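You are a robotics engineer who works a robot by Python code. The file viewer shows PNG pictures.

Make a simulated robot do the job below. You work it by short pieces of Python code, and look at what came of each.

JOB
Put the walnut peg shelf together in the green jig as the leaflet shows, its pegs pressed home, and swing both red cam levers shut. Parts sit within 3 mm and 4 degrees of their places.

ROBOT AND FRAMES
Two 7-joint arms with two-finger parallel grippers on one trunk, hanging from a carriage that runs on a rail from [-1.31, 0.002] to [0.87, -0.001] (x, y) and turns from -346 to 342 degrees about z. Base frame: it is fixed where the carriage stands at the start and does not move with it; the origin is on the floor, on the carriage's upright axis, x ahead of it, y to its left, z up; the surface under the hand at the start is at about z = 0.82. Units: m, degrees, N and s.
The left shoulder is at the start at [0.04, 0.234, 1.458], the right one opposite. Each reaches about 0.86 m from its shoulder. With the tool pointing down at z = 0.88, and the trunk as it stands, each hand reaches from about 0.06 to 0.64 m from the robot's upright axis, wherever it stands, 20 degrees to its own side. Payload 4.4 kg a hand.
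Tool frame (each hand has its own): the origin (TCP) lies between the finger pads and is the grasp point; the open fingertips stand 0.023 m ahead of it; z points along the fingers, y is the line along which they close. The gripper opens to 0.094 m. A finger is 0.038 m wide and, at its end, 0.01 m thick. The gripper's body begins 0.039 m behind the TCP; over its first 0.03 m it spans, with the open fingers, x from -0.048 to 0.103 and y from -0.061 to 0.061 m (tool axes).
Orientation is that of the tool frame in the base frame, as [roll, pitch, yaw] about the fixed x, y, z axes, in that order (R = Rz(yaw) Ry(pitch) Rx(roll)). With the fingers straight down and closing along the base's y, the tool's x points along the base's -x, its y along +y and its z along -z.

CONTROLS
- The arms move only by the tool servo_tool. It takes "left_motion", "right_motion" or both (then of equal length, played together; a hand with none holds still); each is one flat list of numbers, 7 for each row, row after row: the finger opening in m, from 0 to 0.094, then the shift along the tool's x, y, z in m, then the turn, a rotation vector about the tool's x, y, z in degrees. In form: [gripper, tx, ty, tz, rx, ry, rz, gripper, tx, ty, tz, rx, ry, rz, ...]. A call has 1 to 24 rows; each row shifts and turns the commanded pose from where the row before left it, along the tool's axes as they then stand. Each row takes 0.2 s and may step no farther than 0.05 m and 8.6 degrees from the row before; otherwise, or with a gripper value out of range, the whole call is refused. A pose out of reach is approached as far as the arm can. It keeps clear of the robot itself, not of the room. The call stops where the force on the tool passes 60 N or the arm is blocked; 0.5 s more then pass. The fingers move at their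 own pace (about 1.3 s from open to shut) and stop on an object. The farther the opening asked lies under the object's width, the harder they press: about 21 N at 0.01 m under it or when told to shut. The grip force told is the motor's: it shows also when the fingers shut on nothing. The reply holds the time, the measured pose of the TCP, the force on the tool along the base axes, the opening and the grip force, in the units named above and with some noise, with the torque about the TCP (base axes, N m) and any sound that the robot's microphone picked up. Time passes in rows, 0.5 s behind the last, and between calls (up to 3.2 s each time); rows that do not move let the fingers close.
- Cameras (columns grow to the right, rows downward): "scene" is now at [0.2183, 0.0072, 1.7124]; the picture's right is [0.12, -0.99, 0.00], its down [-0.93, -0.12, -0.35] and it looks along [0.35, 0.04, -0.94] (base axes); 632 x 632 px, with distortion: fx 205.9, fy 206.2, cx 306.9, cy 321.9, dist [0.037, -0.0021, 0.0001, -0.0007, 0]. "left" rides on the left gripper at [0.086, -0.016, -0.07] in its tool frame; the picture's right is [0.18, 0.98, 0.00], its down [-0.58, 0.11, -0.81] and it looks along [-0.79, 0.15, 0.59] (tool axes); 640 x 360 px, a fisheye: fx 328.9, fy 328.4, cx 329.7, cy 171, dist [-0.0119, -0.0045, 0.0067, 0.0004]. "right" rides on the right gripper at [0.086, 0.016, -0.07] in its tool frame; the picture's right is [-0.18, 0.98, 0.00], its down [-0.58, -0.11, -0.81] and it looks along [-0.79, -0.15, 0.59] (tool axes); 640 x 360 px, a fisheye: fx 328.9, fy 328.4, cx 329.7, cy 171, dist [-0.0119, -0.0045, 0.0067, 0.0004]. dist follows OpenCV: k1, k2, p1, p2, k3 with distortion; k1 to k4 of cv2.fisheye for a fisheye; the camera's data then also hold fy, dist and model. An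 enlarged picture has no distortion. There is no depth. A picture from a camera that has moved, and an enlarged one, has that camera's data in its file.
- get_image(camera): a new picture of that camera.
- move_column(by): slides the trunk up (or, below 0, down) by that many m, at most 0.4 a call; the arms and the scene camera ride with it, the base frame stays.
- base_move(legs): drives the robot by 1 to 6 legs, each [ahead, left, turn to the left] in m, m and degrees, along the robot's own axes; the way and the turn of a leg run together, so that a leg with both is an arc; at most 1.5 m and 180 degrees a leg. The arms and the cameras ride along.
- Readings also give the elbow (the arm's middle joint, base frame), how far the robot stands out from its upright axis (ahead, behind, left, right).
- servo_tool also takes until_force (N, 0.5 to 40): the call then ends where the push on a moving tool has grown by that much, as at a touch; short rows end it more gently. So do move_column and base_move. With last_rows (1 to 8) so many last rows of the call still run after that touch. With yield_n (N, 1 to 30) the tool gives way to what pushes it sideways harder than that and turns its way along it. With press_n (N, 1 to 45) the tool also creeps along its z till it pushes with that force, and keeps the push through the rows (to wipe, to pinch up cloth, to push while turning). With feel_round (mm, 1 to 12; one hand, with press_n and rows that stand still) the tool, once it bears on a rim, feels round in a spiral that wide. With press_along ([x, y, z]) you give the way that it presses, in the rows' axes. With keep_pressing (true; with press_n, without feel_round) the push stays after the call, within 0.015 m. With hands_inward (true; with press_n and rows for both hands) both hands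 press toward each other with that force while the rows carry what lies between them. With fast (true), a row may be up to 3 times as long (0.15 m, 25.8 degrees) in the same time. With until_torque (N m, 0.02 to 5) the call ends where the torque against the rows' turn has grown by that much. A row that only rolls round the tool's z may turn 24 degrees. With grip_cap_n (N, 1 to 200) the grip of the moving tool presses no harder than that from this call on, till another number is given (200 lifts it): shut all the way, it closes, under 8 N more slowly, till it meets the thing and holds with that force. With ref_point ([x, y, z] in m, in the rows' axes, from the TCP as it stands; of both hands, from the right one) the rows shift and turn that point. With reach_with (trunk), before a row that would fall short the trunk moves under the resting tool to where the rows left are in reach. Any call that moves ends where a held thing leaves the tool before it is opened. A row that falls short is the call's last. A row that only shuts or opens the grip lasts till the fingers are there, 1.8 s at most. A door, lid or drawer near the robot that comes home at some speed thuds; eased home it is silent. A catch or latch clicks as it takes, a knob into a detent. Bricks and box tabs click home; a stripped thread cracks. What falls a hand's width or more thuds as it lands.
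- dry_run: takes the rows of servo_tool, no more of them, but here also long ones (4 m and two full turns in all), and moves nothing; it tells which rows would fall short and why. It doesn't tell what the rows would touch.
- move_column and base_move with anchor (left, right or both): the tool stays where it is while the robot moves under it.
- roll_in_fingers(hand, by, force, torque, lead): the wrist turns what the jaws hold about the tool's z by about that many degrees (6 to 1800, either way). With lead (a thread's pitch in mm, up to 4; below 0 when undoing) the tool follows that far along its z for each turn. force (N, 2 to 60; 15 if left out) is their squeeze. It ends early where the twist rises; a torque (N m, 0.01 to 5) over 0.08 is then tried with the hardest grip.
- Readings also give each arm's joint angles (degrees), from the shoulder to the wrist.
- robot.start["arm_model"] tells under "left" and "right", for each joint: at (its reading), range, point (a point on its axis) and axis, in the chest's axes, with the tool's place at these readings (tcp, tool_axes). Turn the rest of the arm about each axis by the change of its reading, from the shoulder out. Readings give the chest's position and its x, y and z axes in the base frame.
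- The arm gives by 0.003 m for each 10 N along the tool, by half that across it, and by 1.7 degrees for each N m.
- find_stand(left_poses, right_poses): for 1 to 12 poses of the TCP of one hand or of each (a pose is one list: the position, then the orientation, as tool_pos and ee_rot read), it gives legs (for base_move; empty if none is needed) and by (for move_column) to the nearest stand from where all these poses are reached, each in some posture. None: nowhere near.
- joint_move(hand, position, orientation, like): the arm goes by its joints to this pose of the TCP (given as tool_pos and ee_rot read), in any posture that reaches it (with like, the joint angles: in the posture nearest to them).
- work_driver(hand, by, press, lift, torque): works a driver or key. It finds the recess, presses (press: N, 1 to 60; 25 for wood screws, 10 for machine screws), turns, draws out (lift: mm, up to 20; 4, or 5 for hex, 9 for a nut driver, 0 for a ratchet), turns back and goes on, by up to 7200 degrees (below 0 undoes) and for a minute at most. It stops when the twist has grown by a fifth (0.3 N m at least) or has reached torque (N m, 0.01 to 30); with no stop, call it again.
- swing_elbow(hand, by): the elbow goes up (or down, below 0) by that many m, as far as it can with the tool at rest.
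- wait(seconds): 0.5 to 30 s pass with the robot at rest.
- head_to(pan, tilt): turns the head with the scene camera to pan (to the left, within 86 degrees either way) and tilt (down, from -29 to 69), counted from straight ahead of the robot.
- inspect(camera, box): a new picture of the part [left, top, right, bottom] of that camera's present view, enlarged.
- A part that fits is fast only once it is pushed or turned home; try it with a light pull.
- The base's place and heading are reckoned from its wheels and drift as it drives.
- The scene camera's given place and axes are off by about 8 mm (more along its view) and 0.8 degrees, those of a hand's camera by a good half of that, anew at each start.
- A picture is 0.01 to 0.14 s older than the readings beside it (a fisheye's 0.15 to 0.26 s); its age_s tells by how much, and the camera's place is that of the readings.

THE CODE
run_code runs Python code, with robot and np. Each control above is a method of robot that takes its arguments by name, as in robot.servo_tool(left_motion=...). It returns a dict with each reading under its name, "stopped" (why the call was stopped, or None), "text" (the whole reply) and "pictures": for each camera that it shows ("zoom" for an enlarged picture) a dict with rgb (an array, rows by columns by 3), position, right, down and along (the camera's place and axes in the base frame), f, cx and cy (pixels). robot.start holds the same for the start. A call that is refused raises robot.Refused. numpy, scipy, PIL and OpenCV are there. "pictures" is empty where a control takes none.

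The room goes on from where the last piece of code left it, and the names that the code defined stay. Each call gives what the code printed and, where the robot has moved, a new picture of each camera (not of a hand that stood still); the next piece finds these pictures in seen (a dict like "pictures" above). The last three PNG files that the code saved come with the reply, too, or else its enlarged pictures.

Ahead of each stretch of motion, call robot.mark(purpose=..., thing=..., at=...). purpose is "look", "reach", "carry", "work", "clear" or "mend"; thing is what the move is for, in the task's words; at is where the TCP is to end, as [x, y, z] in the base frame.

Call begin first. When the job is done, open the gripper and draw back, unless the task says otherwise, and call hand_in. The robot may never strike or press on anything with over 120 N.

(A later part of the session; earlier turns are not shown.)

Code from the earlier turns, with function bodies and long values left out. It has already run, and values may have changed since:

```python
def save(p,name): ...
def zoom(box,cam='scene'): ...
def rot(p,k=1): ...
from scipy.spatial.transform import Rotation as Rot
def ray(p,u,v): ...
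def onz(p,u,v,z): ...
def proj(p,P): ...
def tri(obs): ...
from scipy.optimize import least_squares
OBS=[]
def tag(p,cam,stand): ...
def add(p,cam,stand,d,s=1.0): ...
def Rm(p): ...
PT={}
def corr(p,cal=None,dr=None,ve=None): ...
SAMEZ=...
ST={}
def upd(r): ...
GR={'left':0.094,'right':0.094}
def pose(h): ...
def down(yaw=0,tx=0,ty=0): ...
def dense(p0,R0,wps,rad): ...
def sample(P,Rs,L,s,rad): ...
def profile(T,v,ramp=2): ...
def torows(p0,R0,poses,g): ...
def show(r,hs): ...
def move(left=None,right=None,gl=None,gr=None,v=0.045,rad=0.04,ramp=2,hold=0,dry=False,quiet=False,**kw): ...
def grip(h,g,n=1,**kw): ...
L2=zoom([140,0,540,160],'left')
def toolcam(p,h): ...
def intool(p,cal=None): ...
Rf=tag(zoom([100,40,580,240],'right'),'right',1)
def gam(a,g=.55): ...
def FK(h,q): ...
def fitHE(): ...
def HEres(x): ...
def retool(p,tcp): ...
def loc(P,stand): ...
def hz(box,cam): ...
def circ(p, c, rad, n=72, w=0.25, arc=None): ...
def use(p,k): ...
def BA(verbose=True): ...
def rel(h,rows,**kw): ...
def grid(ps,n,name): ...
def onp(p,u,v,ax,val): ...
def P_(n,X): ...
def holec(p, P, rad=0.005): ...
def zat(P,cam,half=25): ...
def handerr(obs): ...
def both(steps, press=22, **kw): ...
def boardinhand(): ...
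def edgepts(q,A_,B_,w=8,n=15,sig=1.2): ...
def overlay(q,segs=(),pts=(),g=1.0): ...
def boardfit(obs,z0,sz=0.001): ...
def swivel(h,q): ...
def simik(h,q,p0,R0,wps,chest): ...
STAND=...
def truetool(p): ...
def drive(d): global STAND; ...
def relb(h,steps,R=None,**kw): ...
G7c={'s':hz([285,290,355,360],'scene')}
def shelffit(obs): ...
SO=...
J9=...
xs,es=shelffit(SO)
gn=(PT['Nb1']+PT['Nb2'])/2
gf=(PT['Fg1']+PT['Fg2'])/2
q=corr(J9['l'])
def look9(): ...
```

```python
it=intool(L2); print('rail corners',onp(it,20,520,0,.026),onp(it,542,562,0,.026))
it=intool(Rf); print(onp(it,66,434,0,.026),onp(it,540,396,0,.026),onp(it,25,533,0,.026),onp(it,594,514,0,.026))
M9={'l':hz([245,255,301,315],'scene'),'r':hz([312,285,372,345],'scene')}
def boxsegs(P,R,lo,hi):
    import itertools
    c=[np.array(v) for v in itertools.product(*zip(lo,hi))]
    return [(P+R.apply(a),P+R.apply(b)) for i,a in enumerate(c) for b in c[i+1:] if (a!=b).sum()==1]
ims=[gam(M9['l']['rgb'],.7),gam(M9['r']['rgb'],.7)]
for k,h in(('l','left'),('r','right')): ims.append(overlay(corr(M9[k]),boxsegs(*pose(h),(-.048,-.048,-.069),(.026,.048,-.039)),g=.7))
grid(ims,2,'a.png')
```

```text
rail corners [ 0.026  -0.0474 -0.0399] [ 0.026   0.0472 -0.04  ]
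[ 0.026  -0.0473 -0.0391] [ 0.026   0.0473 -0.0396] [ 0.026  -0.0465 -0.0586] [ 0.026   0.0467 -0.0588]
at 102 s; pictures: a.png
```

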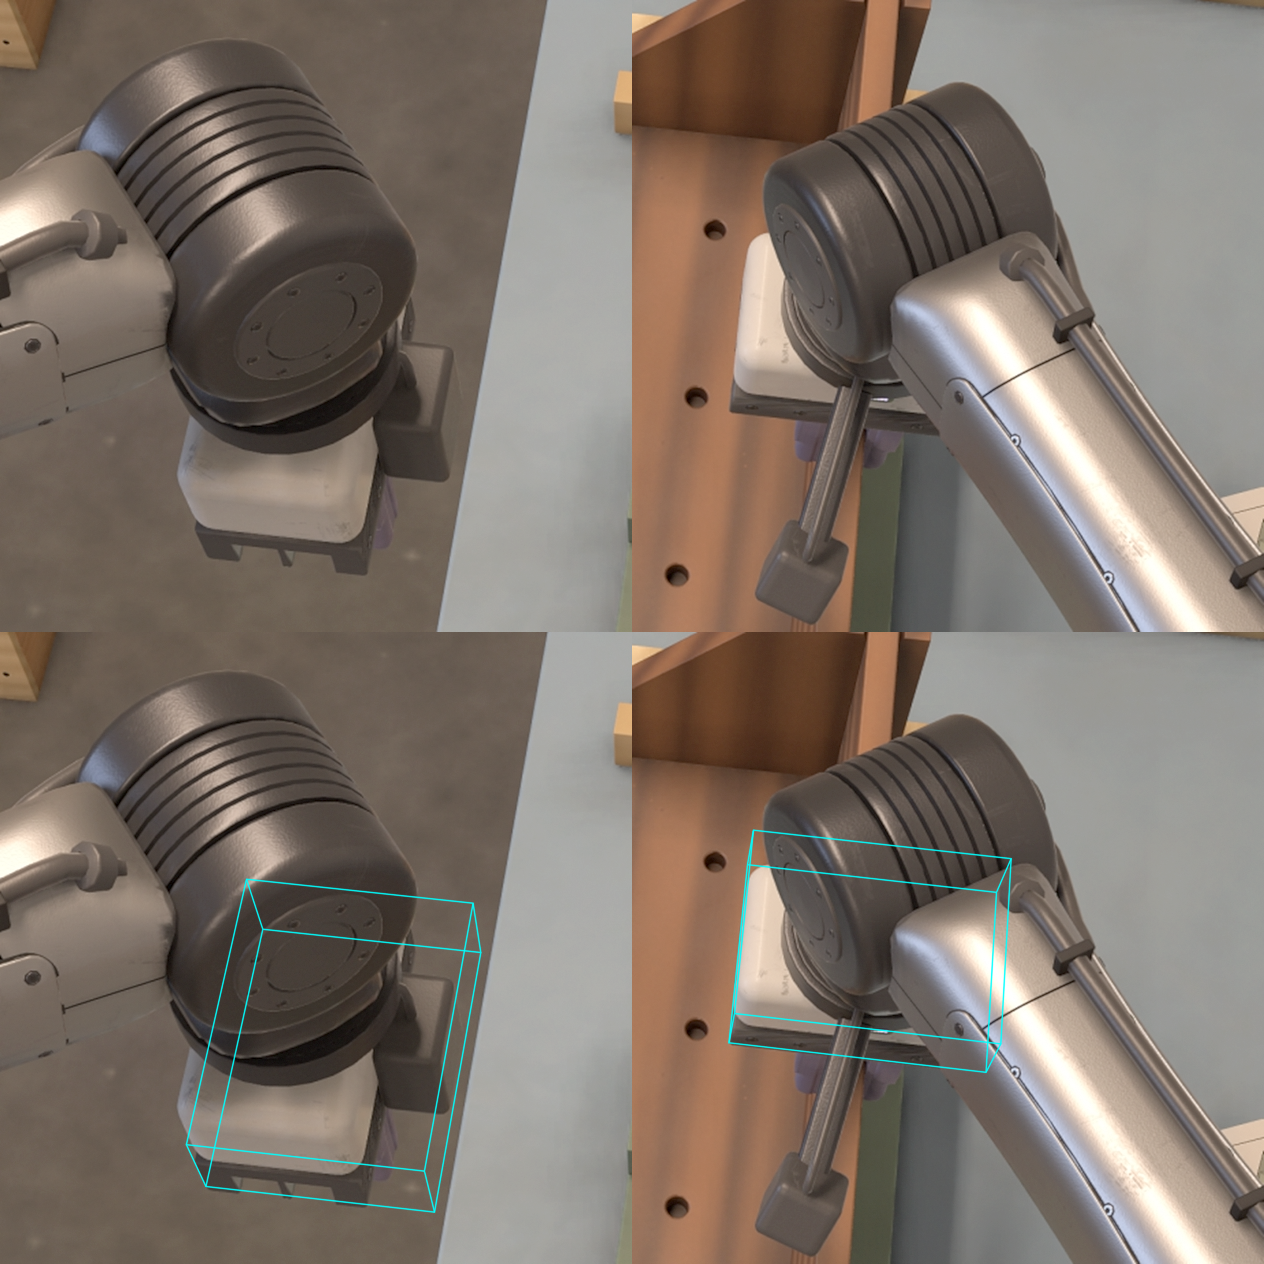

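```python
q=corr(M9['l']); P,R=pose('left')
s=least_squares(lambda x:np.r_[(proj(q,P+R.apply([[x[3],x[0],x[1]],[x[3],-x[0],x[1]],[x[3],-x[0],x[2]]]))-[[454,346],[447,425],[448,481]]).ravel()],[.02,-.09,-.06,-.048]); print('box half width, top, bottom, x',s.x)
pr_=loc(PT['pr'],9); print(pr_)
w=[([0.2504,-0.0617,1.05],down()),([pr_[0],pr_[1],1.05],down()),([pr_[0],pr_[1],0.94],down())]
ch=np.array(ST['chest position']); q=simik('right',ST['right_joint angles'],*pose('right'),w+[([pr_[0],pr_[1],0.885],down())],ch)
w2=[([pr_[0],pr_[1],1.09],down()),([0.205,-0.003,1.09],down()),([0.205,-0.003,0.925],down())]
simik('right',q,[pr_[0],pr_[1],0.885],down(),w2,ch); move(right=w+w2,dry=True)
```

```text
box half width, top, bottom, x [ 0.0141 -0.079  -0.0426 -0.0488]
[ 0.0001 -0.1316  0.8848]
right q [  1.  19. -47.  85.  14. -72.  44.] elbow end [-0.2199 -0.3347  1.1785] y range -0.37 -0.223 zmin 1.178 (-29.3, 0.561)
right q [ 32.  -7. -46.  39.  19. -68.  36.] elbow end [-0.0353 -0.1663  1.2369] y range -0.373 -0.166 zmin 1.178 (-24.3, 0.681)
24 rows; every row is in reach
at 102 s; pictures: scene
```

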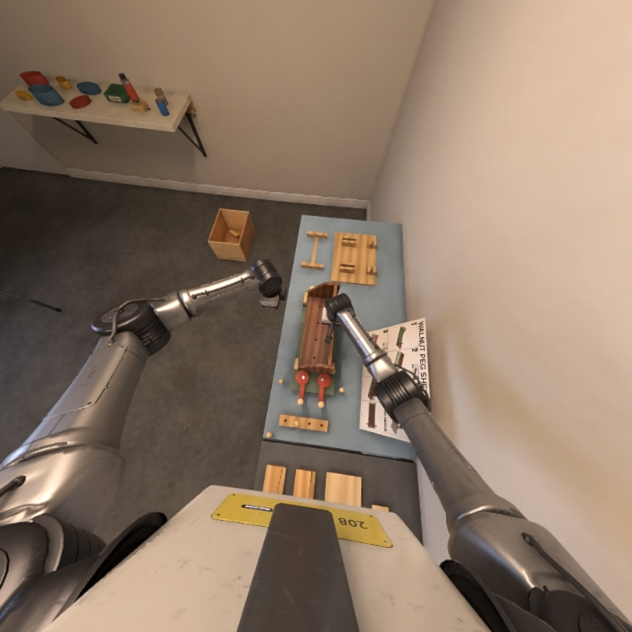

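```python
def lean(yaw,th): return down(yaw)*Rot.from_euler('y',-th,degrees=True)
R1h=lean(-179.9,12); p4_=loc(PT['p4'],9); print(p4_)
wr=[([0.2504,-0.0617,1.05],down()),([0.183,-0.1316,1.045],down())]
wl=[([0.21,0.165,1.10],down(-105)),([p4_[0]+0.183,p4_[1],1.0],R1h)]
q=simik('right',ST['right_joint angles'],*pose('right'),wr+[([0.183,-0.1316,0.885],down()),([0.183,-0.1316,1.0],down()),([0.19,-0.003,1.09],down())],ch)
simik('left',ST['left_joint angles'],*pose('left'),wl+[([p4_[0]+0.183,p4_[1],0.887],R1h),([0.0,0.14,1.0],R1h),([0.11,-0.003,0.99],R1h),([0.11,-0.003,0.93],R1h)],ch)
if 'every row' in move(left=wl+[([p4_[0]+0.183,p4_[1],0.887],R1h)],right=wr+[([0.183,-0.1316,0.885],down())],dry=True):
    robot.mark(purpose='clear',thing='walnut shelf board',at=[0.25,-0.062,1.05])
    grip('right',0.04)
    robot.mark(purpose='reach',thing='two pegs standing on the bench',at=[0.0,-0.132,0.885])
    r=move(left=wl,right=wr,gl=0.04,rad=0.02)
    if not r['stopped']:
        r=drive(-0.183)
        r=move(left=[([p4_[0],p4_[1],0.935],R1h)],right=[([pr_[0],pr_[1],0.935],down())],hold=2,v=.04)
        N1={h:hz([260,0,400,140],h) for h in('left','right')}; grid([N1['left'],N1['right']],2,'a.png')
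```

```text
[-0.1965  0.1402  0.8848]
right q [  28.    2.  -45.   81.   21. -101.   45.] elbow end [-0.0496 -0.2233  1.2203] y range -0.31 -0.223 zmin 1.204 (-24.0, 0.572)
left q [  45.    5.  -99.   58.   66.  -64. -118.] elbow end [0.0166 0.2357 1.2723] y range 0.236 0.437 zmin 1.272 (76.8, 0.643)
18 rows; every row is in reach
t 103.8 stopped: None
  right [0.2503, -0.0617, 0.9933] [-180.0, 0.0, 179.9] F [-0.2, -0.5, -0.1] T [0.01, 0.0, 0.03] w 0.04 0.0 elb [-0.0236, -0.2227, 1.2384] q [33.4, 1.5, -42.8, 54.4, 23.3, -80.3, 33.0]
  > left_mean force: [-0.01, -0.01, -0.23]
  > right_mean force: [0.04, 0.06, -0.27]
  > right joints allow a turn about the tool's z of: [150.0, -220.0]
  out [0.599, 0.094, 0.474, 0.306] chest [-0.2874, -0.0, 1.5397]
t 107.0 stopped: None
  left [-0.014, 0.1405, 0.9991] [-179.9, 11.8, 0.3] F [0.3, 0.8, -0.9] T [0.02, 0.03, 0.04] w 0.0399 0.0 elb [-0.0204, 0.4257, 1.3073] q [45.7, 35.2, -104.4, 105.4, 52.9, -68.0, -98.5]
  right [0.1839, -0.131, 1.0449] [-180.0, 0.0, 179.9] F [-0.1, -0.4, 0.1] T [-0.02, 0.03, 0.0] w 0.04 0.0 elb [-0.087, -0.3156, 1.2097] q [22.1, 15.4, -39.4, 86.6, 25.4, -94.6, 36.6]
  > left joints allow a turn about the tool's z of: [90.0, -340.0]
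  > right joints allow a turn about the tool's z of: [140.0, -240.0]
  out [0.524, 0.094, 0.498, 0.395] chest [-0.2873, -0.0001, 1.5397]
t 108.9 stopped: None
  right [-0.0017, -0.1312, 1.0447] [-180.0, 0.0, 179.9] F [0.9, -0.7, 1.5] T [0.0, 0.02, 0.02] w 0.04 0.0 elb [-0.2742, -0.3158, 1.2074] q [22.0, 15.5, -39.3, 86.7, 25.5, -94.7, 36.6]
  out [0.524, 0.094, 0.498, 0.395] chest [-0.4714, 0.001, 1.5398]
t 110.4 stopped: None
  left [-0.1969, 0.1408, 0.9348] [-179.8, 11.8, 0.4] F [1.2, 0.1, 0.5] T [0.02, -0.02, 0.03] w 0.0399 0.0 elb [-0.2161, 0.4042, 1.2814] q [41.3, 31.2, -105.3, 93.2, 51.9, -61.3, -103.0]
  right [-0.0001, -0.1319, 0.9355] [-180.0, 0.0, 179.9] F [-0.2, 0.1, -0.2] T [-0.02, 0.01, 0.02] w 0.04 0.1 elb [-0.2707, -0.2805, 1.2035] q [22.0, 10.4, -41.1, 64.4, 22.5, -76.2, 31.3]
  > left_mean force: [-0.29, 0.27, 0.11]
  > right_mean force: [-0.25, -0.01, -0.72]
  > left joints allow a turn about the tool's z of: [90.0, -340.0]
  > right joints allow a turn about the tool's z of: [150.0, -230.0]
  out [0.525, 0.094, 0.48, 0.364] chest [-0.4719, 0.0011, 1.5398]
at 110 s; pictures: scene, right, left, a.png
```

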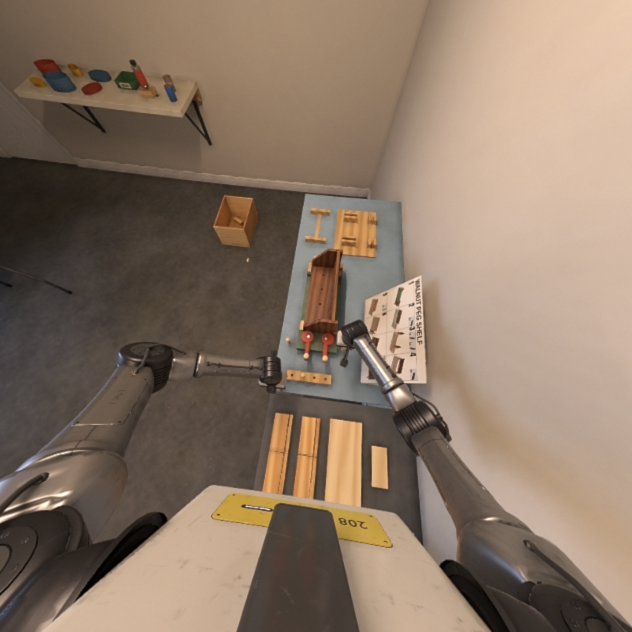

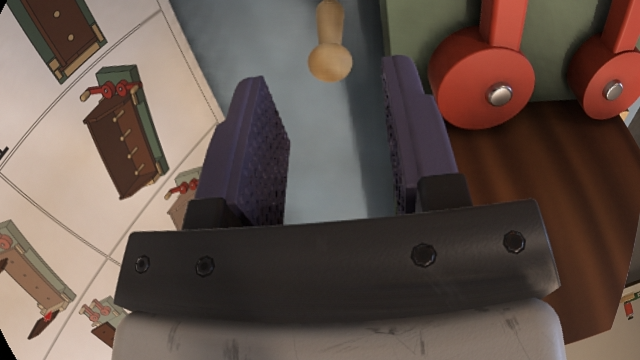

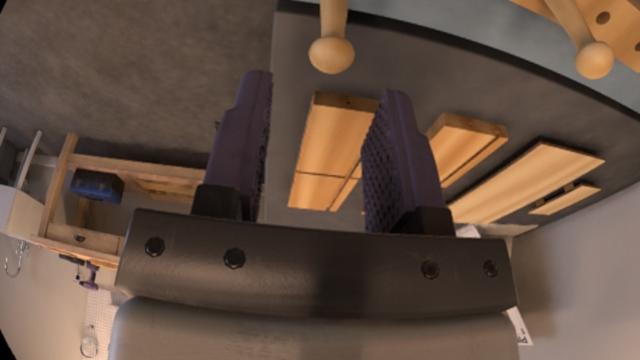

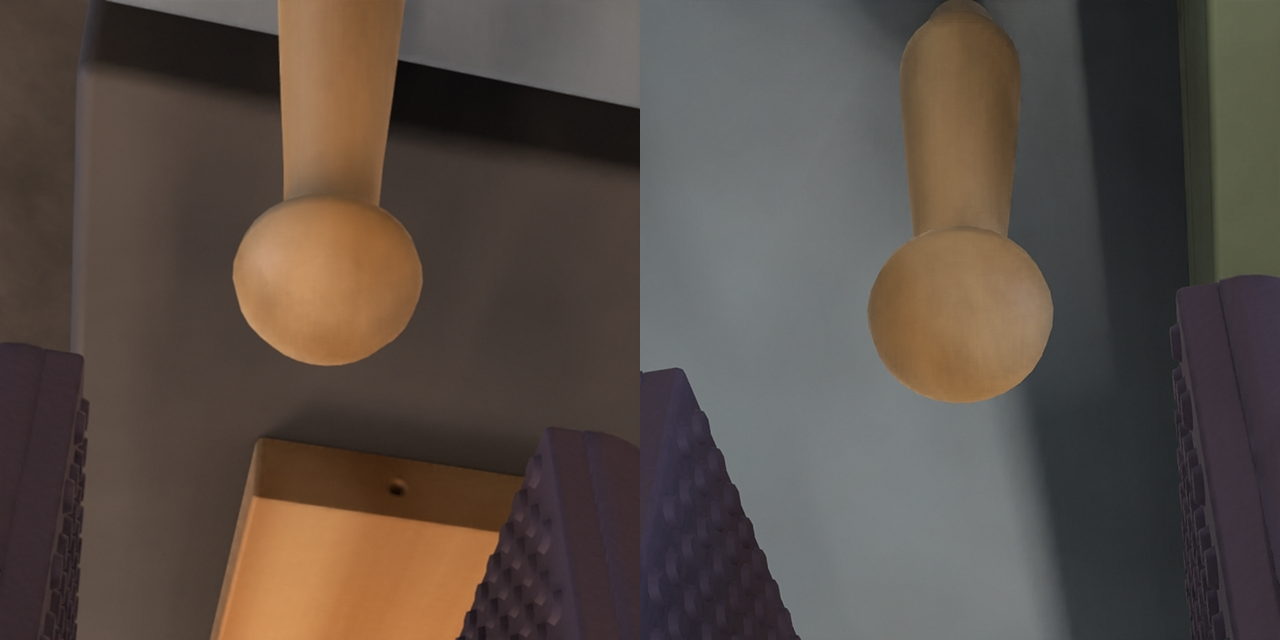

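```python
def relcam(p):
    it=intool(p); Rt=p['Rt']; q=dict(p); q.update(position=Rt@it['position'],right=Rt@it['right'],down=Rt@it['down'],along=Rt@it['along']); return q
def headpos(p,c,wpx,dia=0.0197):
    q=relcam(p); o,d=ray(q,*c); a=np.arccos(ray(q,c[0]-wpx/2,c[1])[1]@ray(q,c[0]+wpx/2,c[1])[1]); return o+d*dia/2/np.sin(a/2)
D={}
for h,c,wp in(('left',(328,279),189),('right',(321,314),185)):
    D[h]=onz(relcam(N1[h]),*c,0.8848-ST[h+'_tool_pos'][2]); print(h,D[h],headpos(N1[h],c,wp))
if max(np.abs(D[h][:2]).max() for h in D)<0.005:
    r=move(left=[(pose('left')[0]+D['left']+[0,0,.002],pose('left')[1])],right=[(pose('right')[0]+D['right']+[0,0,.001],pose('right')[1])],hold=2,v=.03,gl=.034,gr=.034)
    N2={h:hz([240,10 if h=='left' else 30,420,210],h) for h in('left','right')}; grid([overlay(relcam(N2[h]),[([0,0,0],[0,0,-.063])],g=.8) for h in N2],2,'a.png')
```

```text
left [ 0.0028 -0.0016 -0.05  ] [ 0.0017 -0.0017 -0.0511]
right [-0.0002 -0.0002 -0.0507] [ 0.0003 -0.0003 -0.0516]
t 111.9 stopped: None
  left [-0.1943, 0.1402, 0.8869] [-179.8, 11.8, -0.1] F [0.0, 0.5, 0.5] T [0.03, -0.01, -0.04] w 0.0338 0.1 elb [-0.2244, 0.375, 1.2609] q [38.2, 26.8, -105.5, 81.9, 52.9, -56.1, -108.0]
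  right [-0.0005, -0.1312, 0.8866] [-180.0, 0.0, -180.0] F [0.5, -0.5, 0.6] T [0.01, 0.0, 0.01] w 0.0338 0.1 elb [-0.2569, -0.2551, 1.2074] q [24.0, 6.4, -41.3, 49.8, 22.1, -66.1, 27.9]
  > left_mean force: [0.07, -0.02, -0.24]
  > right_mean force: [-0.05, 0.03, -0.12]
  > left joints allow a turn about the tool's z of: [80.0, -340.0]
  > right joints allow a turn about the tool's z of: [160.0, -220.0]
  out [0.525, 0.094, 0.455, 0.338] chest [-0.4719, 0.0011, 1.5398]
at 112 s; pictures: scene, right, left, a.png
```

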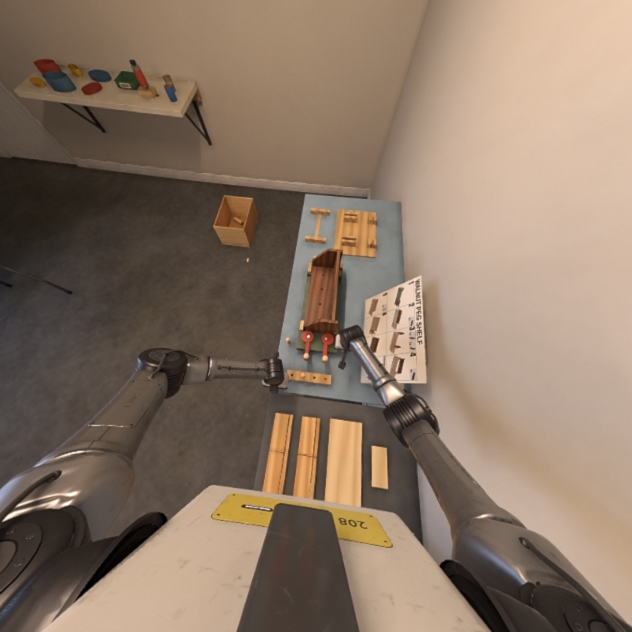

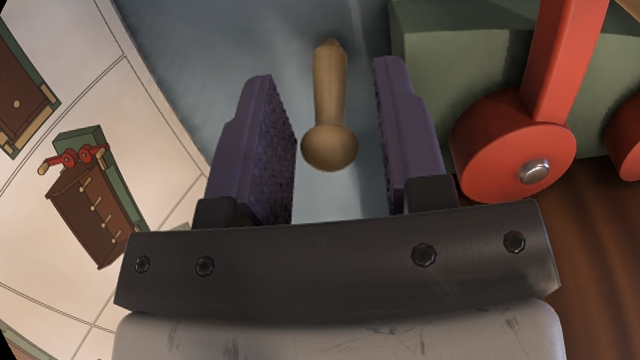

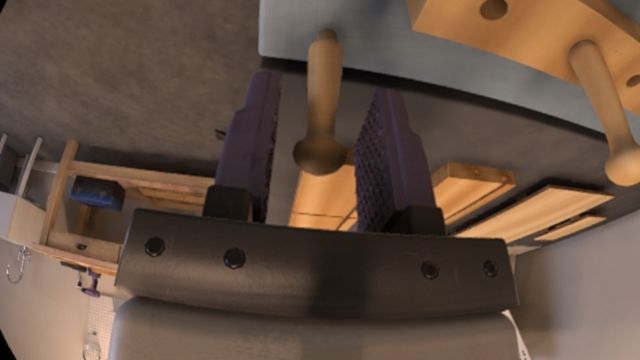

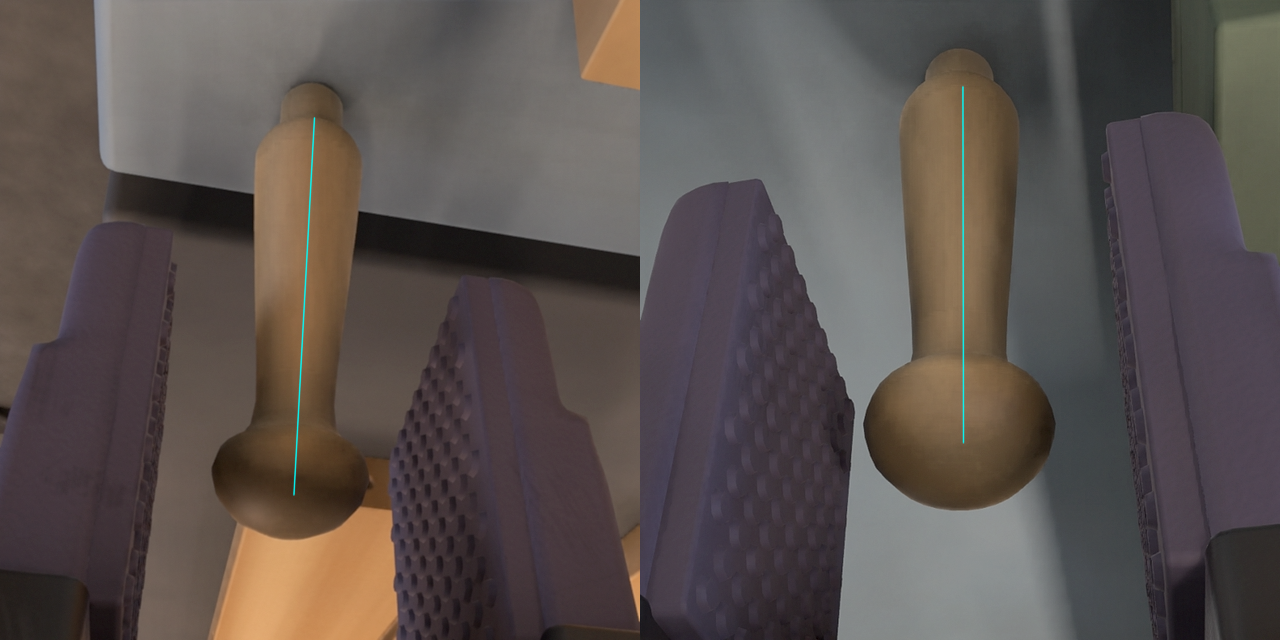

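```python
r=upd(robot.servo_tool(left_motion=[0.0,0,0,0,0,0,0],right_motion=[0.0,0,0,0,0,0,0])); GR.update(left=0.0,right=0.0); show(r,['left','right'])
if all(0.016<r[h+'_width']<0.021 for h in GR):
    robot.mark(purpose='carry',thing='peg to hole 2 of the back board',at=[0.205,-0.003,0.934])
    pL,RL=pose('left'); pR,RR=pose('right')
    r=move(left=[(pL+[0,0,.085],RL),(pL+[0,0,.125],RL)],right=[([pR[0],pR[1],1.03],RR),([0.0,-0.002,1.10],RR)])
    if not r['stopped'] and r['right_tool_pos'][2]>1.095:
        r=drive(0.205)
        m2_=PT['m2']
        r=move(right=[([m2_[0],m2_[1],0.975],RR)],hold=2,v=.035)
        O1={'r':hz([260,0,400,130],'right'),'r2':hz([240,30,420,210],'right')}; grid([O1['r'],O1['r2']],2,'a.png')
```

```text
t 112.6 stopped: None
  left [-0.1944, 0.1401, 0.8868] [-179.8, 11.8, -0.1] F [0.2, 0.0, -0.3] T [-0.01, 0.0, 0.01] w 0.0183 21.1 elb [-0.2244, 0.375, 1.2609] q [38.2, 26.8, -105.5, 81.9, 52.9, -56.1, -108.0]
  right [-0.0006, -0.1312, 0.8866] [-180.0, 0.0, -180.0] F [0.6, 0.2, 0.6] T [-0.03, -0.01, -0.02] w 0.0186 21.4 elb [-0.2569, -0.2551, 1.2074] q [24.0, 6.4, -41.3, 49.8, 22.1, -66.1, 27.9]
  > left_mean force: [0.12, -0.12, -0.06]
  > right_mean force: [-0.21, -0.09, -0.09]
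  > left joints allow a turn about the tool's z of: [80.0, -340.0]
  > right joints allow a turn about the tool's z of: [160.0, -220.0]
  out [0.525, 0.094, 0.455, 0.338] chest [-0.4719, 0.0011, 1.5398]
t 115.0 stopped: None
  left [-0.1953, 0.1403, 1.0118] [-179.8, 11.8, -0.1] F [0.2, 0.2, -0.5] T [0.0, 0.04, 0.02] w 0.0183 21.0 elb [-0.2045, 0.4324, 1.315] q [46.5, 36.0, -103.4, 107.4, 53.7, -69.8, -98.7]
  right [0.0007, -0.0017, 1.0995] [-180.0, 0.0, -180.0] F [0.1, -0.6, -0.5] T [-0.01, 0.0, 0.02] w 0.0186 21.2 elb [-0.2364, -0.2236, 1.219] q [27.5, 1.4, -43.6, 83.9, 20.0, -102.9, 44.4]
  > left joints allow a turn about the tool's z of: [90.0, -340.0]
  > right joints allow a turn about the tool's z of: [70.0, -250.0]
  out [0.526, 0.094, 0.502, 0.306] chest [-0.4719, 0.0011, 1.5396]
t 116.9 stopped: None
  right [0.2041, -0.003, 1.0986] [-180.0, 0.1, -180.0] F [-0.5, 0.5, -0.7] T [-0.01, -0.01, 0.03] w 0.0186 21.1 elb [-0.034, -0.2248, 1.2186] q [27.5, 1.4, -43.6, 83.9, 20.0, -102.9, 44.4]
  out [0.526, 0.094, 0.502, 0.306] chest [-0.2673, 0.0001, 1.5385]
t 118.6 stopped: None
  right [0.2066, -0.0033, 0.9747] [-180.0, 0.1, -180.0] F [-0.7, -0.5, -1.0] T [0.02, 0.01, -0.02] w 0.0186 21.1 elb [-0.0446, -0.1983, 1.2131] q [26.0, -1.7, -45.1, 61.3, 17.1, -81.8, 40.0]
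  > left_mean force: [-0.22, -0.21, 0.19]
  > right_mean force: [0.14, 0.19, -0.46]
  > right joints allow a turn about the tool's z of: [80.0, -240.0]
  out [0.528, 0.094, 0.501, 0.302] chest [-0.2668, 0.0001, 1.5385]
at 119 s; pictures: scene, right, left, a.png
```

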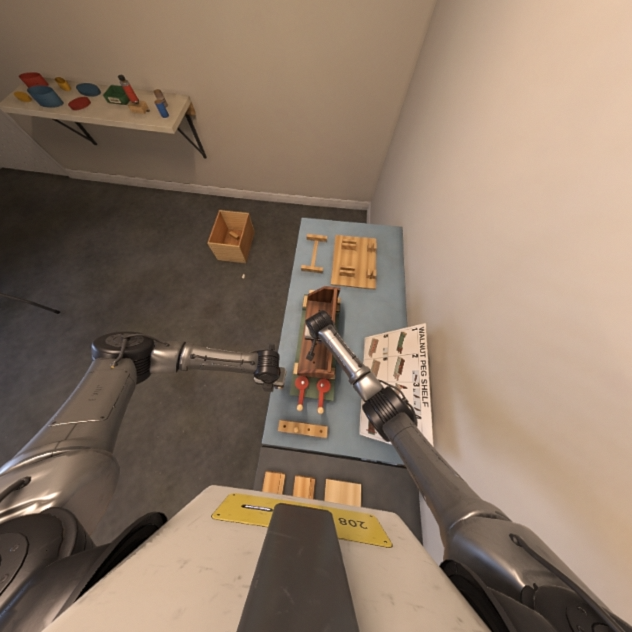

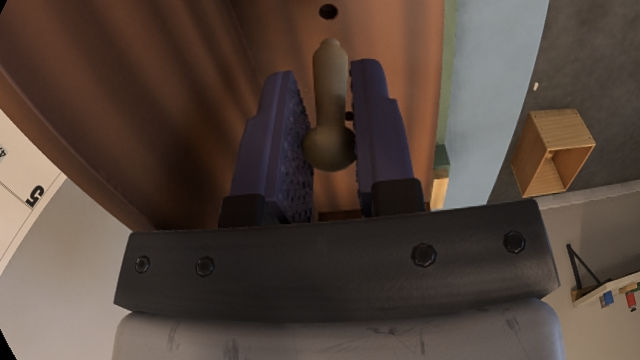

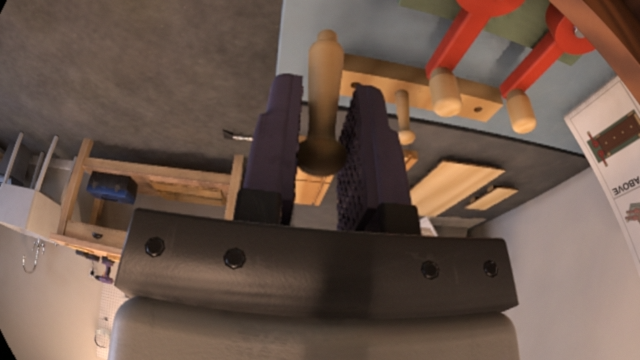

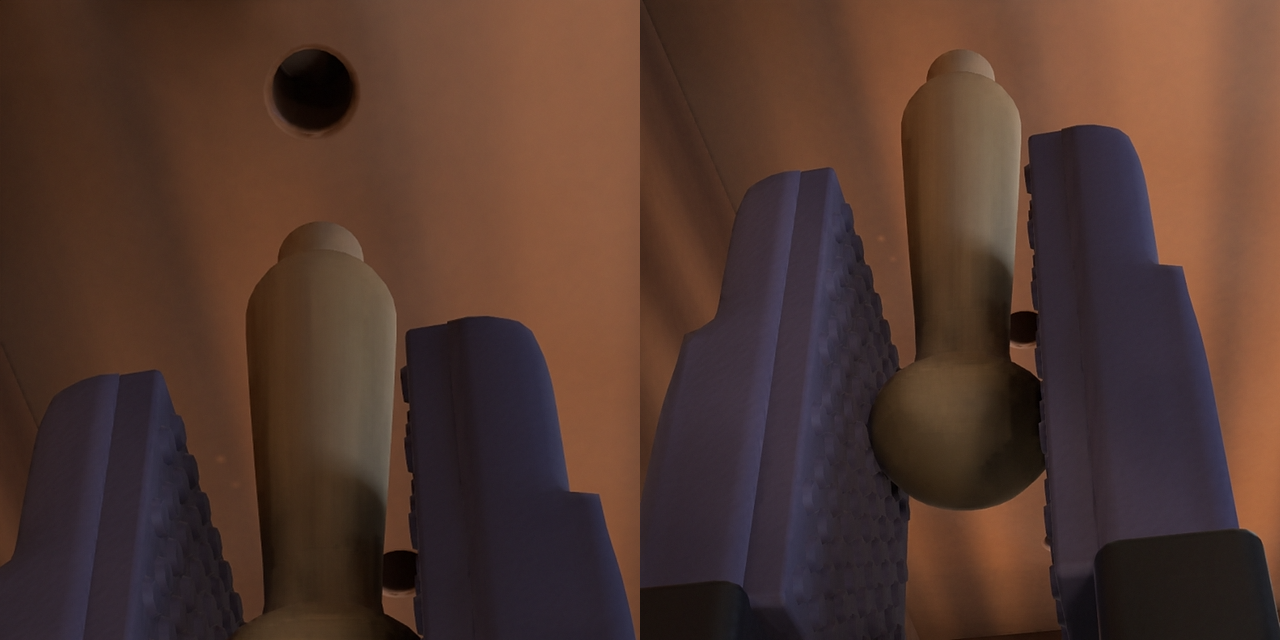

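```python
ZB=0.876
def tippos(p,rim,depth):
    q=relcam(p); X=onz(q,*rim,-depth); d=X-q['position']; d[2]=0; return X+0.0047*d/np.linalg.norm(d)
def aim(p,hole,tip,h):
    Hh=onz(relcam(p),*hole,ZB-ST[h+'_tool_pos'][2]); print('hole',Hh,'tip',tip,'delta mm',(Hh-tip)*1000); return Hh-tip
def closeup(h,tip):
    p0=tag(robot.get_image(camera=h)['pictures'][h],h,STAND); retool(p0,ST[h+'_tool_pos']); u,v=proj(relcam(p0),tip)[0]
    p=hz([int(u-36),max(0,int(v-36)),int(u+36),int(v+36)],h); c=np.r_[tip[:2],ZB-ST[h+'_tool_pos'][2]]
    grid([gam(p['rgb'],.7),overlay(relcam(p),pts=[c+.0058*np.array([np.cos(t),np.sin(t),0]) for t in np.linspace(0,6.28,24)],g=.7)],2,'a.png'); return p
tipR=tippos(O1['r'],(321,221),0.0648); d=aim(O1['r'],(311,91),tipR,'right')
dz=d[2]+0.003
r=relb('right',[(d[0],d[1],dz*.35),(0,0,dz*.4),(0,0,dz*.25),(0,0,0),(0,0,0)])
p=closeup('right',tipR)
```

```text
hole [-0.0017 -0.0012 -0.0987] tip [ 0.0003 -0.0003 -0.0648] delta mm [ -1.9517  -0.9078 -33.9   ]
t 119.7 stopped: None
  right [0.2053, -0.0028, 0.9436] [-180.0, 0.1, -179.9] F [-0.3, 0.9, 0.3] T [0.0, -0.03, -0.03] w 0.0186 21.0 elb [-0.042, -0.1907, 1.2166] q [26.3, -3.4, -45.3, 54.0, 16.6, -75.9, 38.8]
  > left_mean force: [-0.13, -0.52, -0.08]
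  > right_mean force: [0.42, -0.41, -0.15]
  > right joints allow a turn about the tool's z of: [80.0, -230.0]
  out [0.525, 0.094, 0.502, 0.3] chest [-0.2668, 0.0001, 1.5385]
at 120 s; pictures: scene, right, a.png
```

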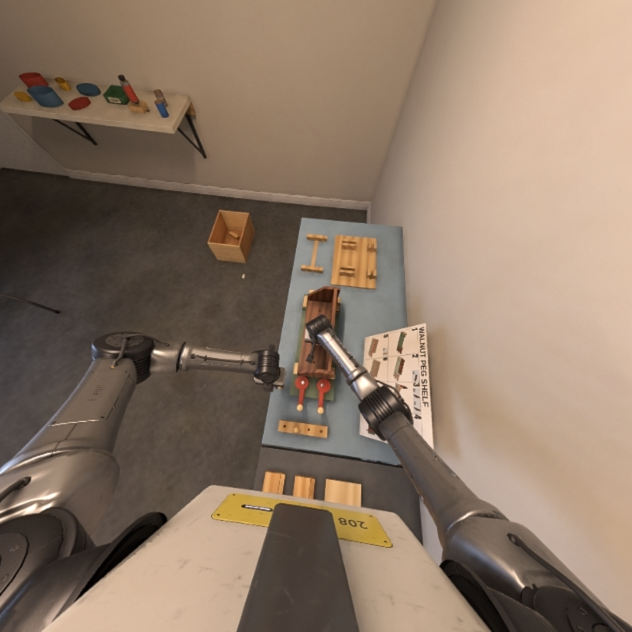

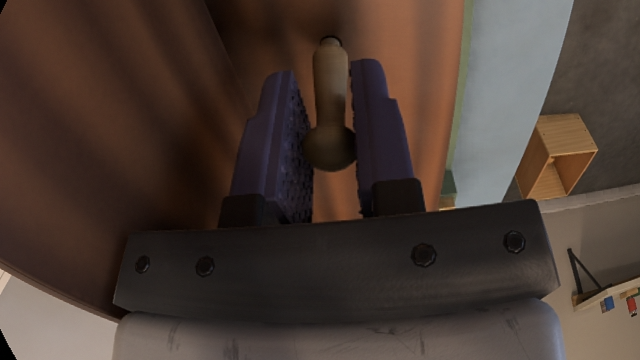

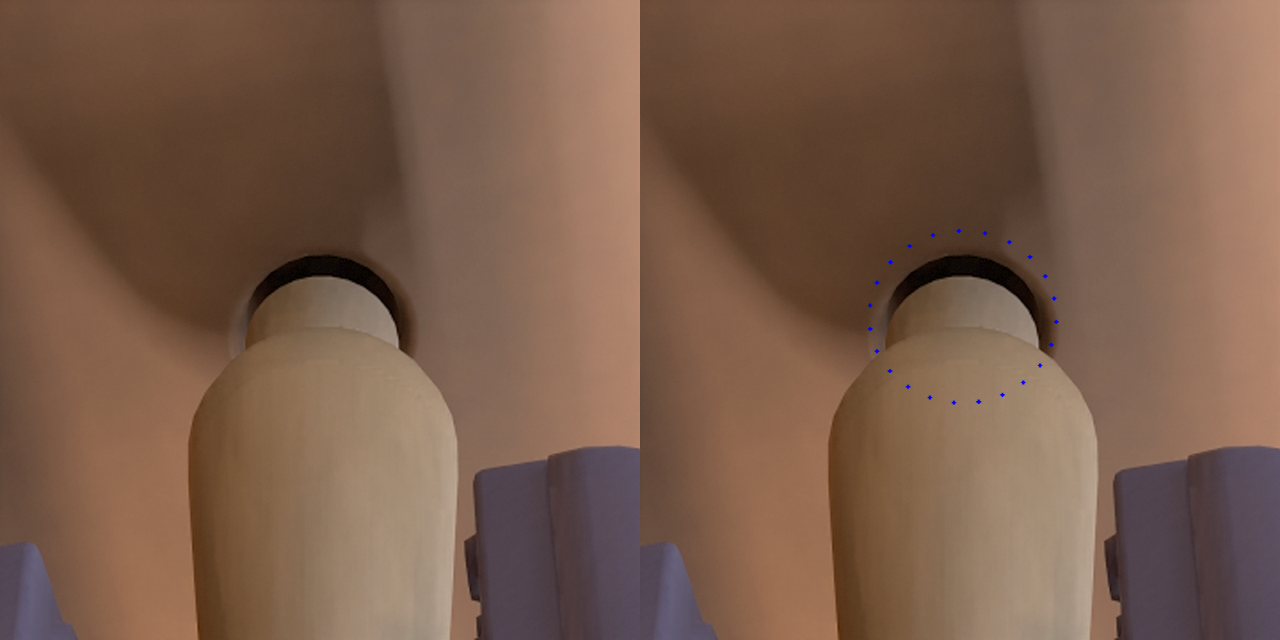

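```python
r=relb('right',[(.0006,0,-.001)]+[(0,0,-.002)]*6,until_force=5)
p=hz([295,10,367,82],'right'); p2=hz([240,30,420,210],'right'); grid([gam(p['rgb'],.7),gam(p2['rgb'],.7)],2,'a.png')
```

```text
t 121.3 stopped: stopped in row 5 (right hand): the force on the tool changed by as much as was asked; the commanded pose now lies on the row's line, as far along as the tool got
  right [0.2055, -0.0038, 0.9392] [-180.0, 0.1, 180.0] F [0.5, 0.9, 1.1] T [-0.01, -0.03, -0.04] w 0.0186 20.3 elb [-0.0391, -0.1838, 1.216] q [26.6, -3.8, -45.2, 52.1, 16.5, -74.5, 38.4]
  > right joints allow a turn about the tool's z of: [80.0, -230.0]
  > stopped in row 5 (right hand): the force on the tool changed by as much as was asked; the commanded pose now lies on the row's line, as far along as the tool got
  out [0.526, 0.094, 0.502, 0.299] chest [-0.2666, 0.0009, 1.5381]
at 121 s; pictures: scene, right, a.png
```

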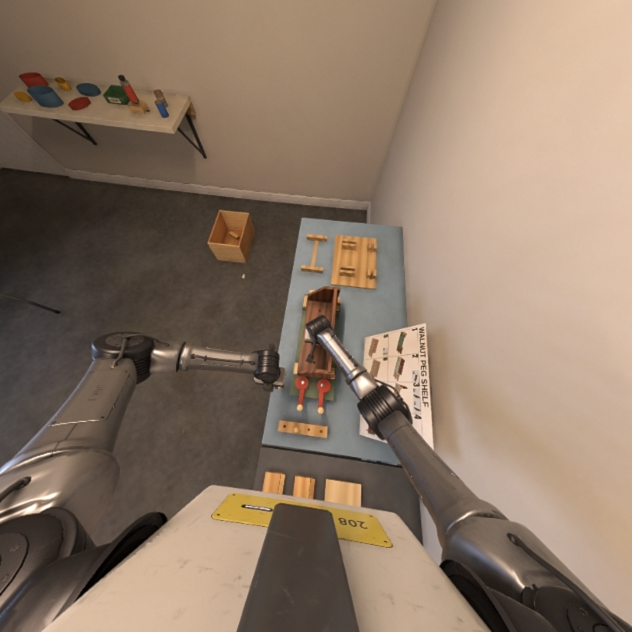

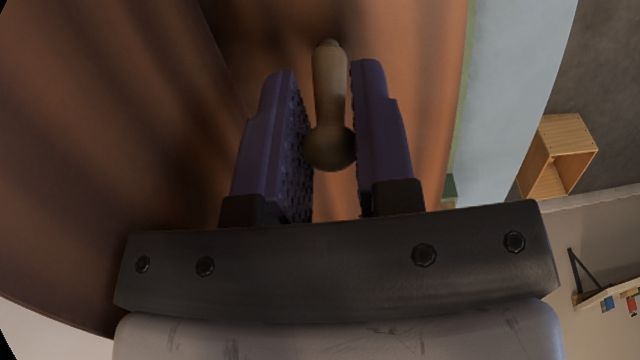

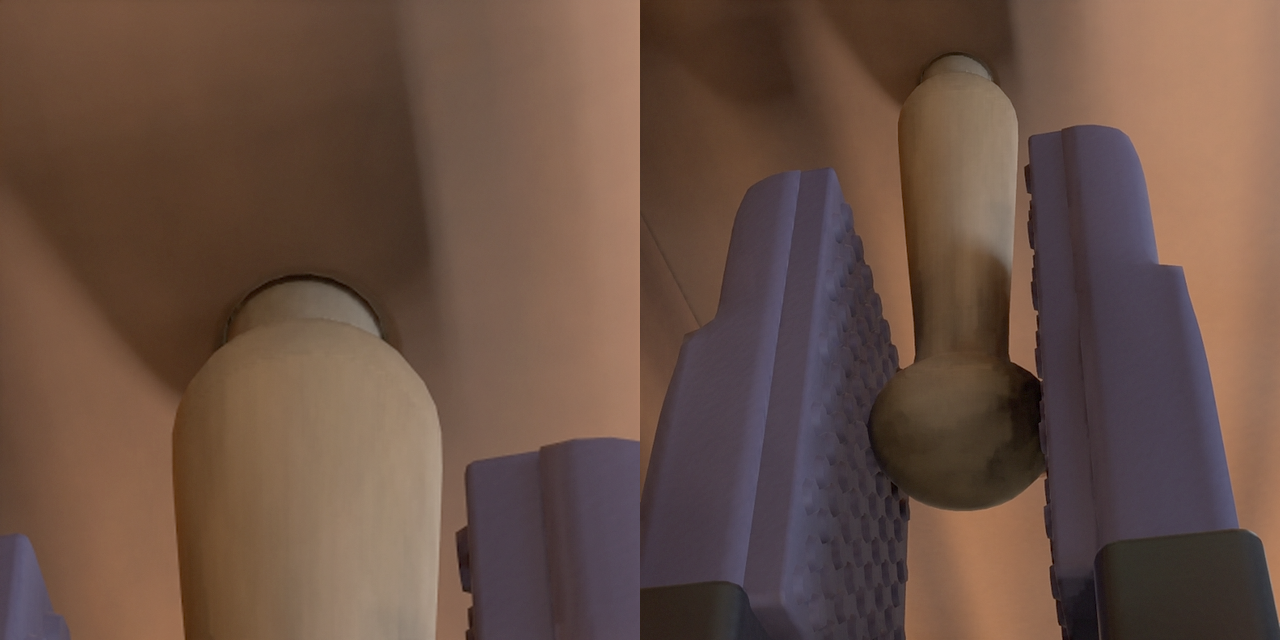

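```python
robot.mark(purpose='work',thing='peg in hole 2, pressed home',at=[0.205,-0.004,0.933])
r=rel('right',[(0,0,0)]*7,press_n=18)
p=hz([295,10,367,82],'right'); p2=hz([240,30,420,210],'right'); grid([gam(p['rgb'],.7),gam(p2['rgb'],.7)],2,'a.png')
```

```text
t 122.9 stopped: None
  right [0.2087, -0.0019, 0.9335] [179.7, 0.3, -179.8] F [0.3, 1.5, 16.0] T [0.0, -0.01, -0.02] w 0.0188 20.8 elb [-0.0359, -0.1809, 1.2173] q [27.1, -4.6, -45.1, 49.6, 16.5, -72.7, 37.9]
  > left_mean force: [0.22, 0.09, 0.05]
  > right_mean force: [0.2, 0.52, 12.38]
  > right joints allow a turn about the tool's z of: [80.0, -230.0]
  out [0.529, 0.094, 0.502, 0.298] chest [-0.2661, 0.0018, 1.5378]
at 123 s; pictures: scene, right, a.png
```

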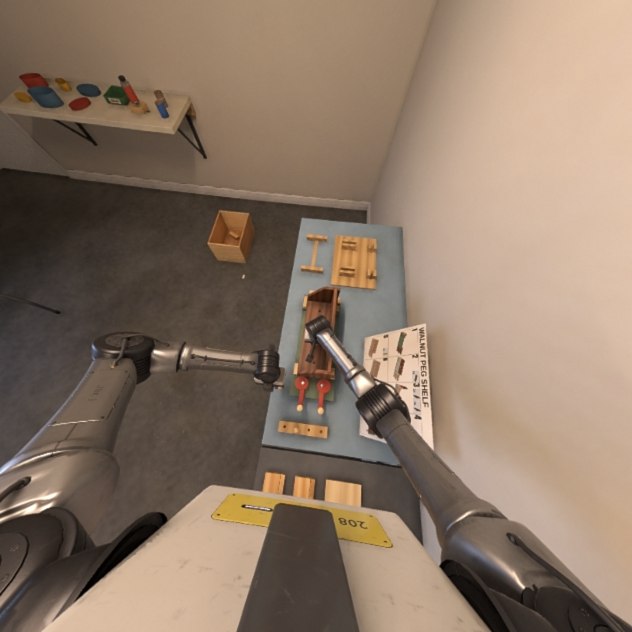

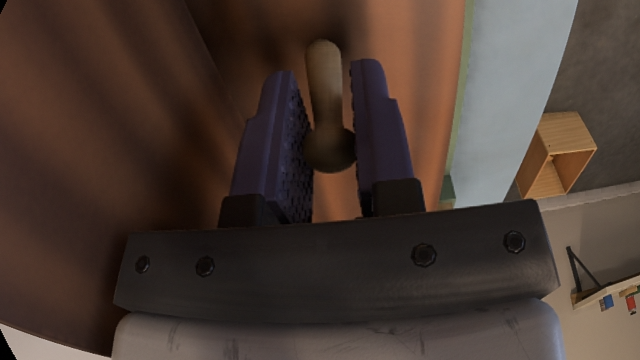

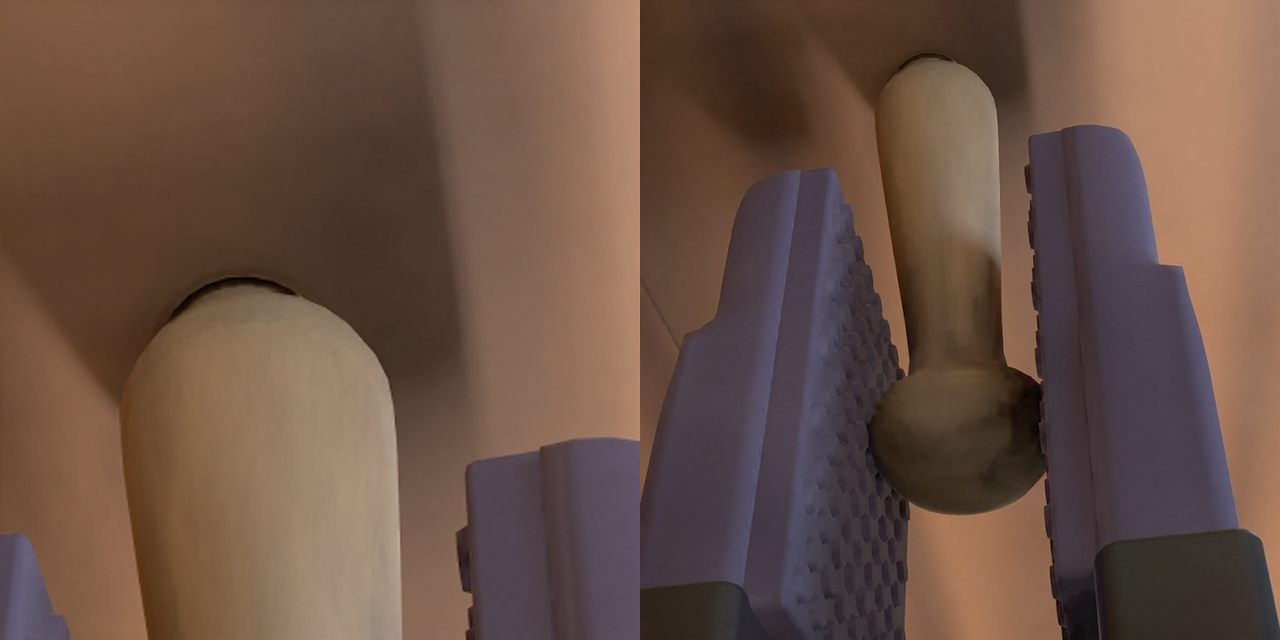

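```python
q=relcam(p); hc=onz(q,238,272,-0.0575); dd=hc-q['position']; dd[2]=0; hc=hc+0.0057*dd/np.linalg.norm(dd)
hd=onz(relcam(p2),322,434,-0.0015); print('hole',hc,'head',hd); e=(hc-hd)[:2]; print(e)
e=np.clip(e,-.005,.005)
r=relb('right',[(e[0]/3,e[1]/3,0)]*3+[(0,0,0)]*4,press_n=18)
p=hz([295,10,367,82],'right'); p2=hz([240,30,420,210],'right'); grid([gam(p['rgb'],.7),overlay(relcam(p2),[([0,0,0],[0,0,-.057])],g=.7)],2,'a.png')
```

```text
hole [-0.0031 -0.0038 -0.0575] head [ 0.0004 -0.0002 -0.0015]
[-0.0036 -0.0036]
t 124.5 stopped: None
  right [0.2035, -0.0049, 0.9291] [179.8, 0.3, -179.7] F [0.6, 0.4, 16.1] T [0.0, -0.04, 0.06] w 0.0188 21.3 elb [-0.0384, -0.1853, 1.2157] q [26.5, -4.2, -45.1, 49.7, 16.4, -72.1, 37.8]
  > left_mean force: [-0.09, -0.08, -0.1]
  > right_mean force: [0.16, 0.38, 15.57]
  > right joints allow a turn about the tool's z of: [80.0, -230.0]
  > heard: snap
  out [0.524, 0.094, 0.502, 0.299] chest [-0.2662, 0.0017, 1.5378]
at 125 s; pictures: scene, right, a.png
```

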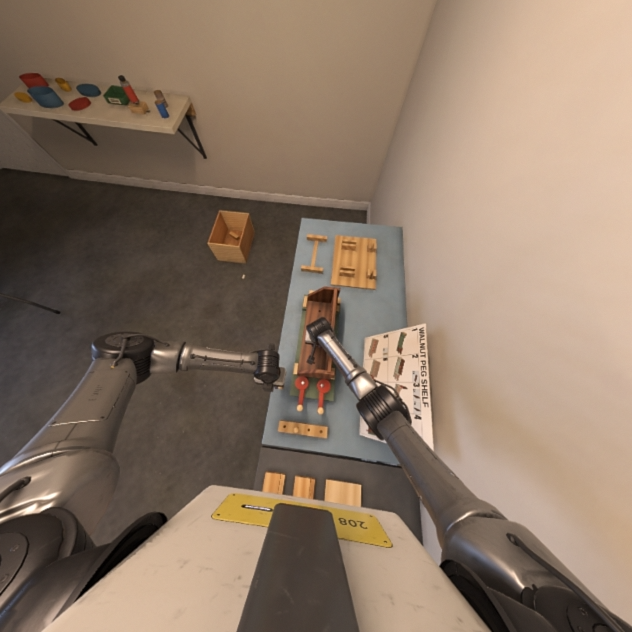

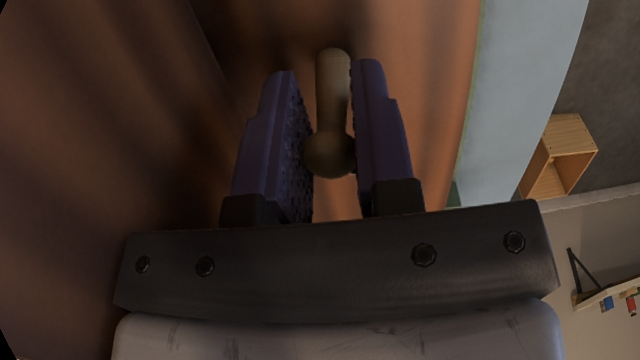

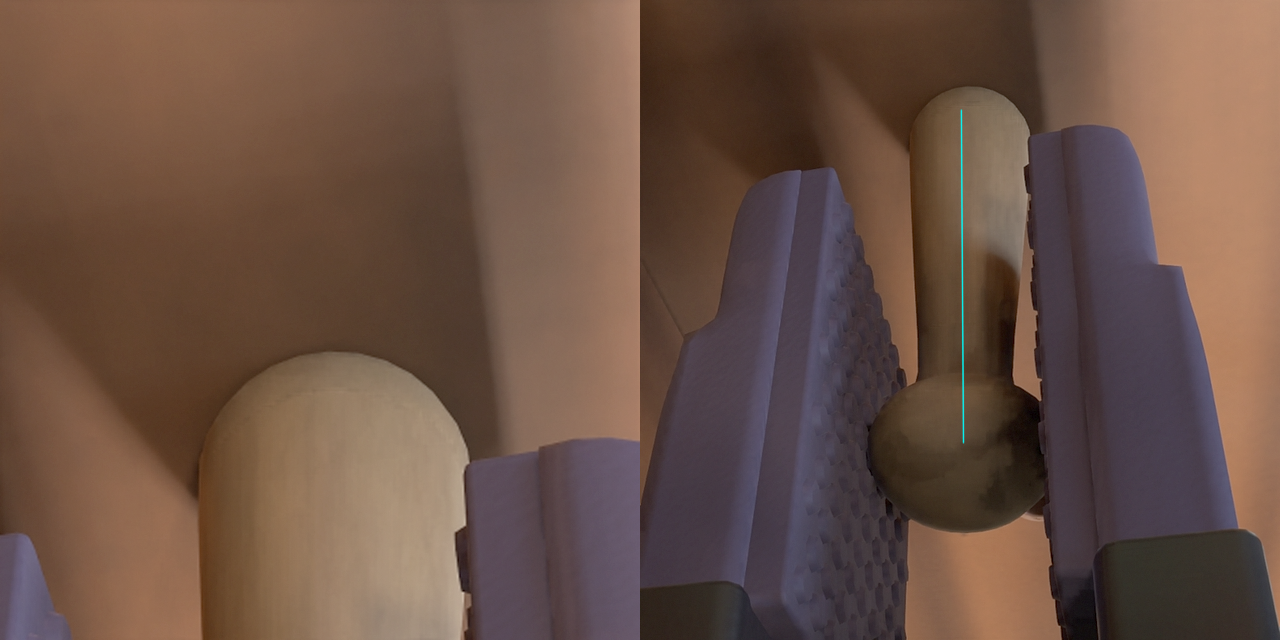

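```python
r=relb('right',[(.0012,.0012,.002)]*3+[(0,0,0)]*2)
p=hz([295,10,367,82],'right'); p2=hz([240,30,420,210],'right'); grid([gam(p['rgb'],.7),overlay(relcam(p2),[([0,0,0],[0,0,-.057])],g=.7)],2,'a.png')
```

```text
t 125.6 stopped: None
  right [0.204, -0.0043, 0.9284] [-179.7, 0.0, -179.9] F [0.4, -1.9, 3.3] T [-0.07, 0.0, 0.02] w 0.0187 21.2 elb [-0.039, -0.1827, 1.217] q [27.0, -4.8, -45.0, 48.6, 16.2, -72.3, 37.8]
  > left_mean force: [0.11, 0.03, -0.15]
  > right_mean force: [-0.61, -1.9, 2.67]
  > right joints allow a turn about the tool's z of: [80.0, -230.0]
  out [0.525, 0.094, 0.501, 0.298] chest [-0.266, 0.0011, 1.5398]
at 126 s; pictures: scene, a.png
```

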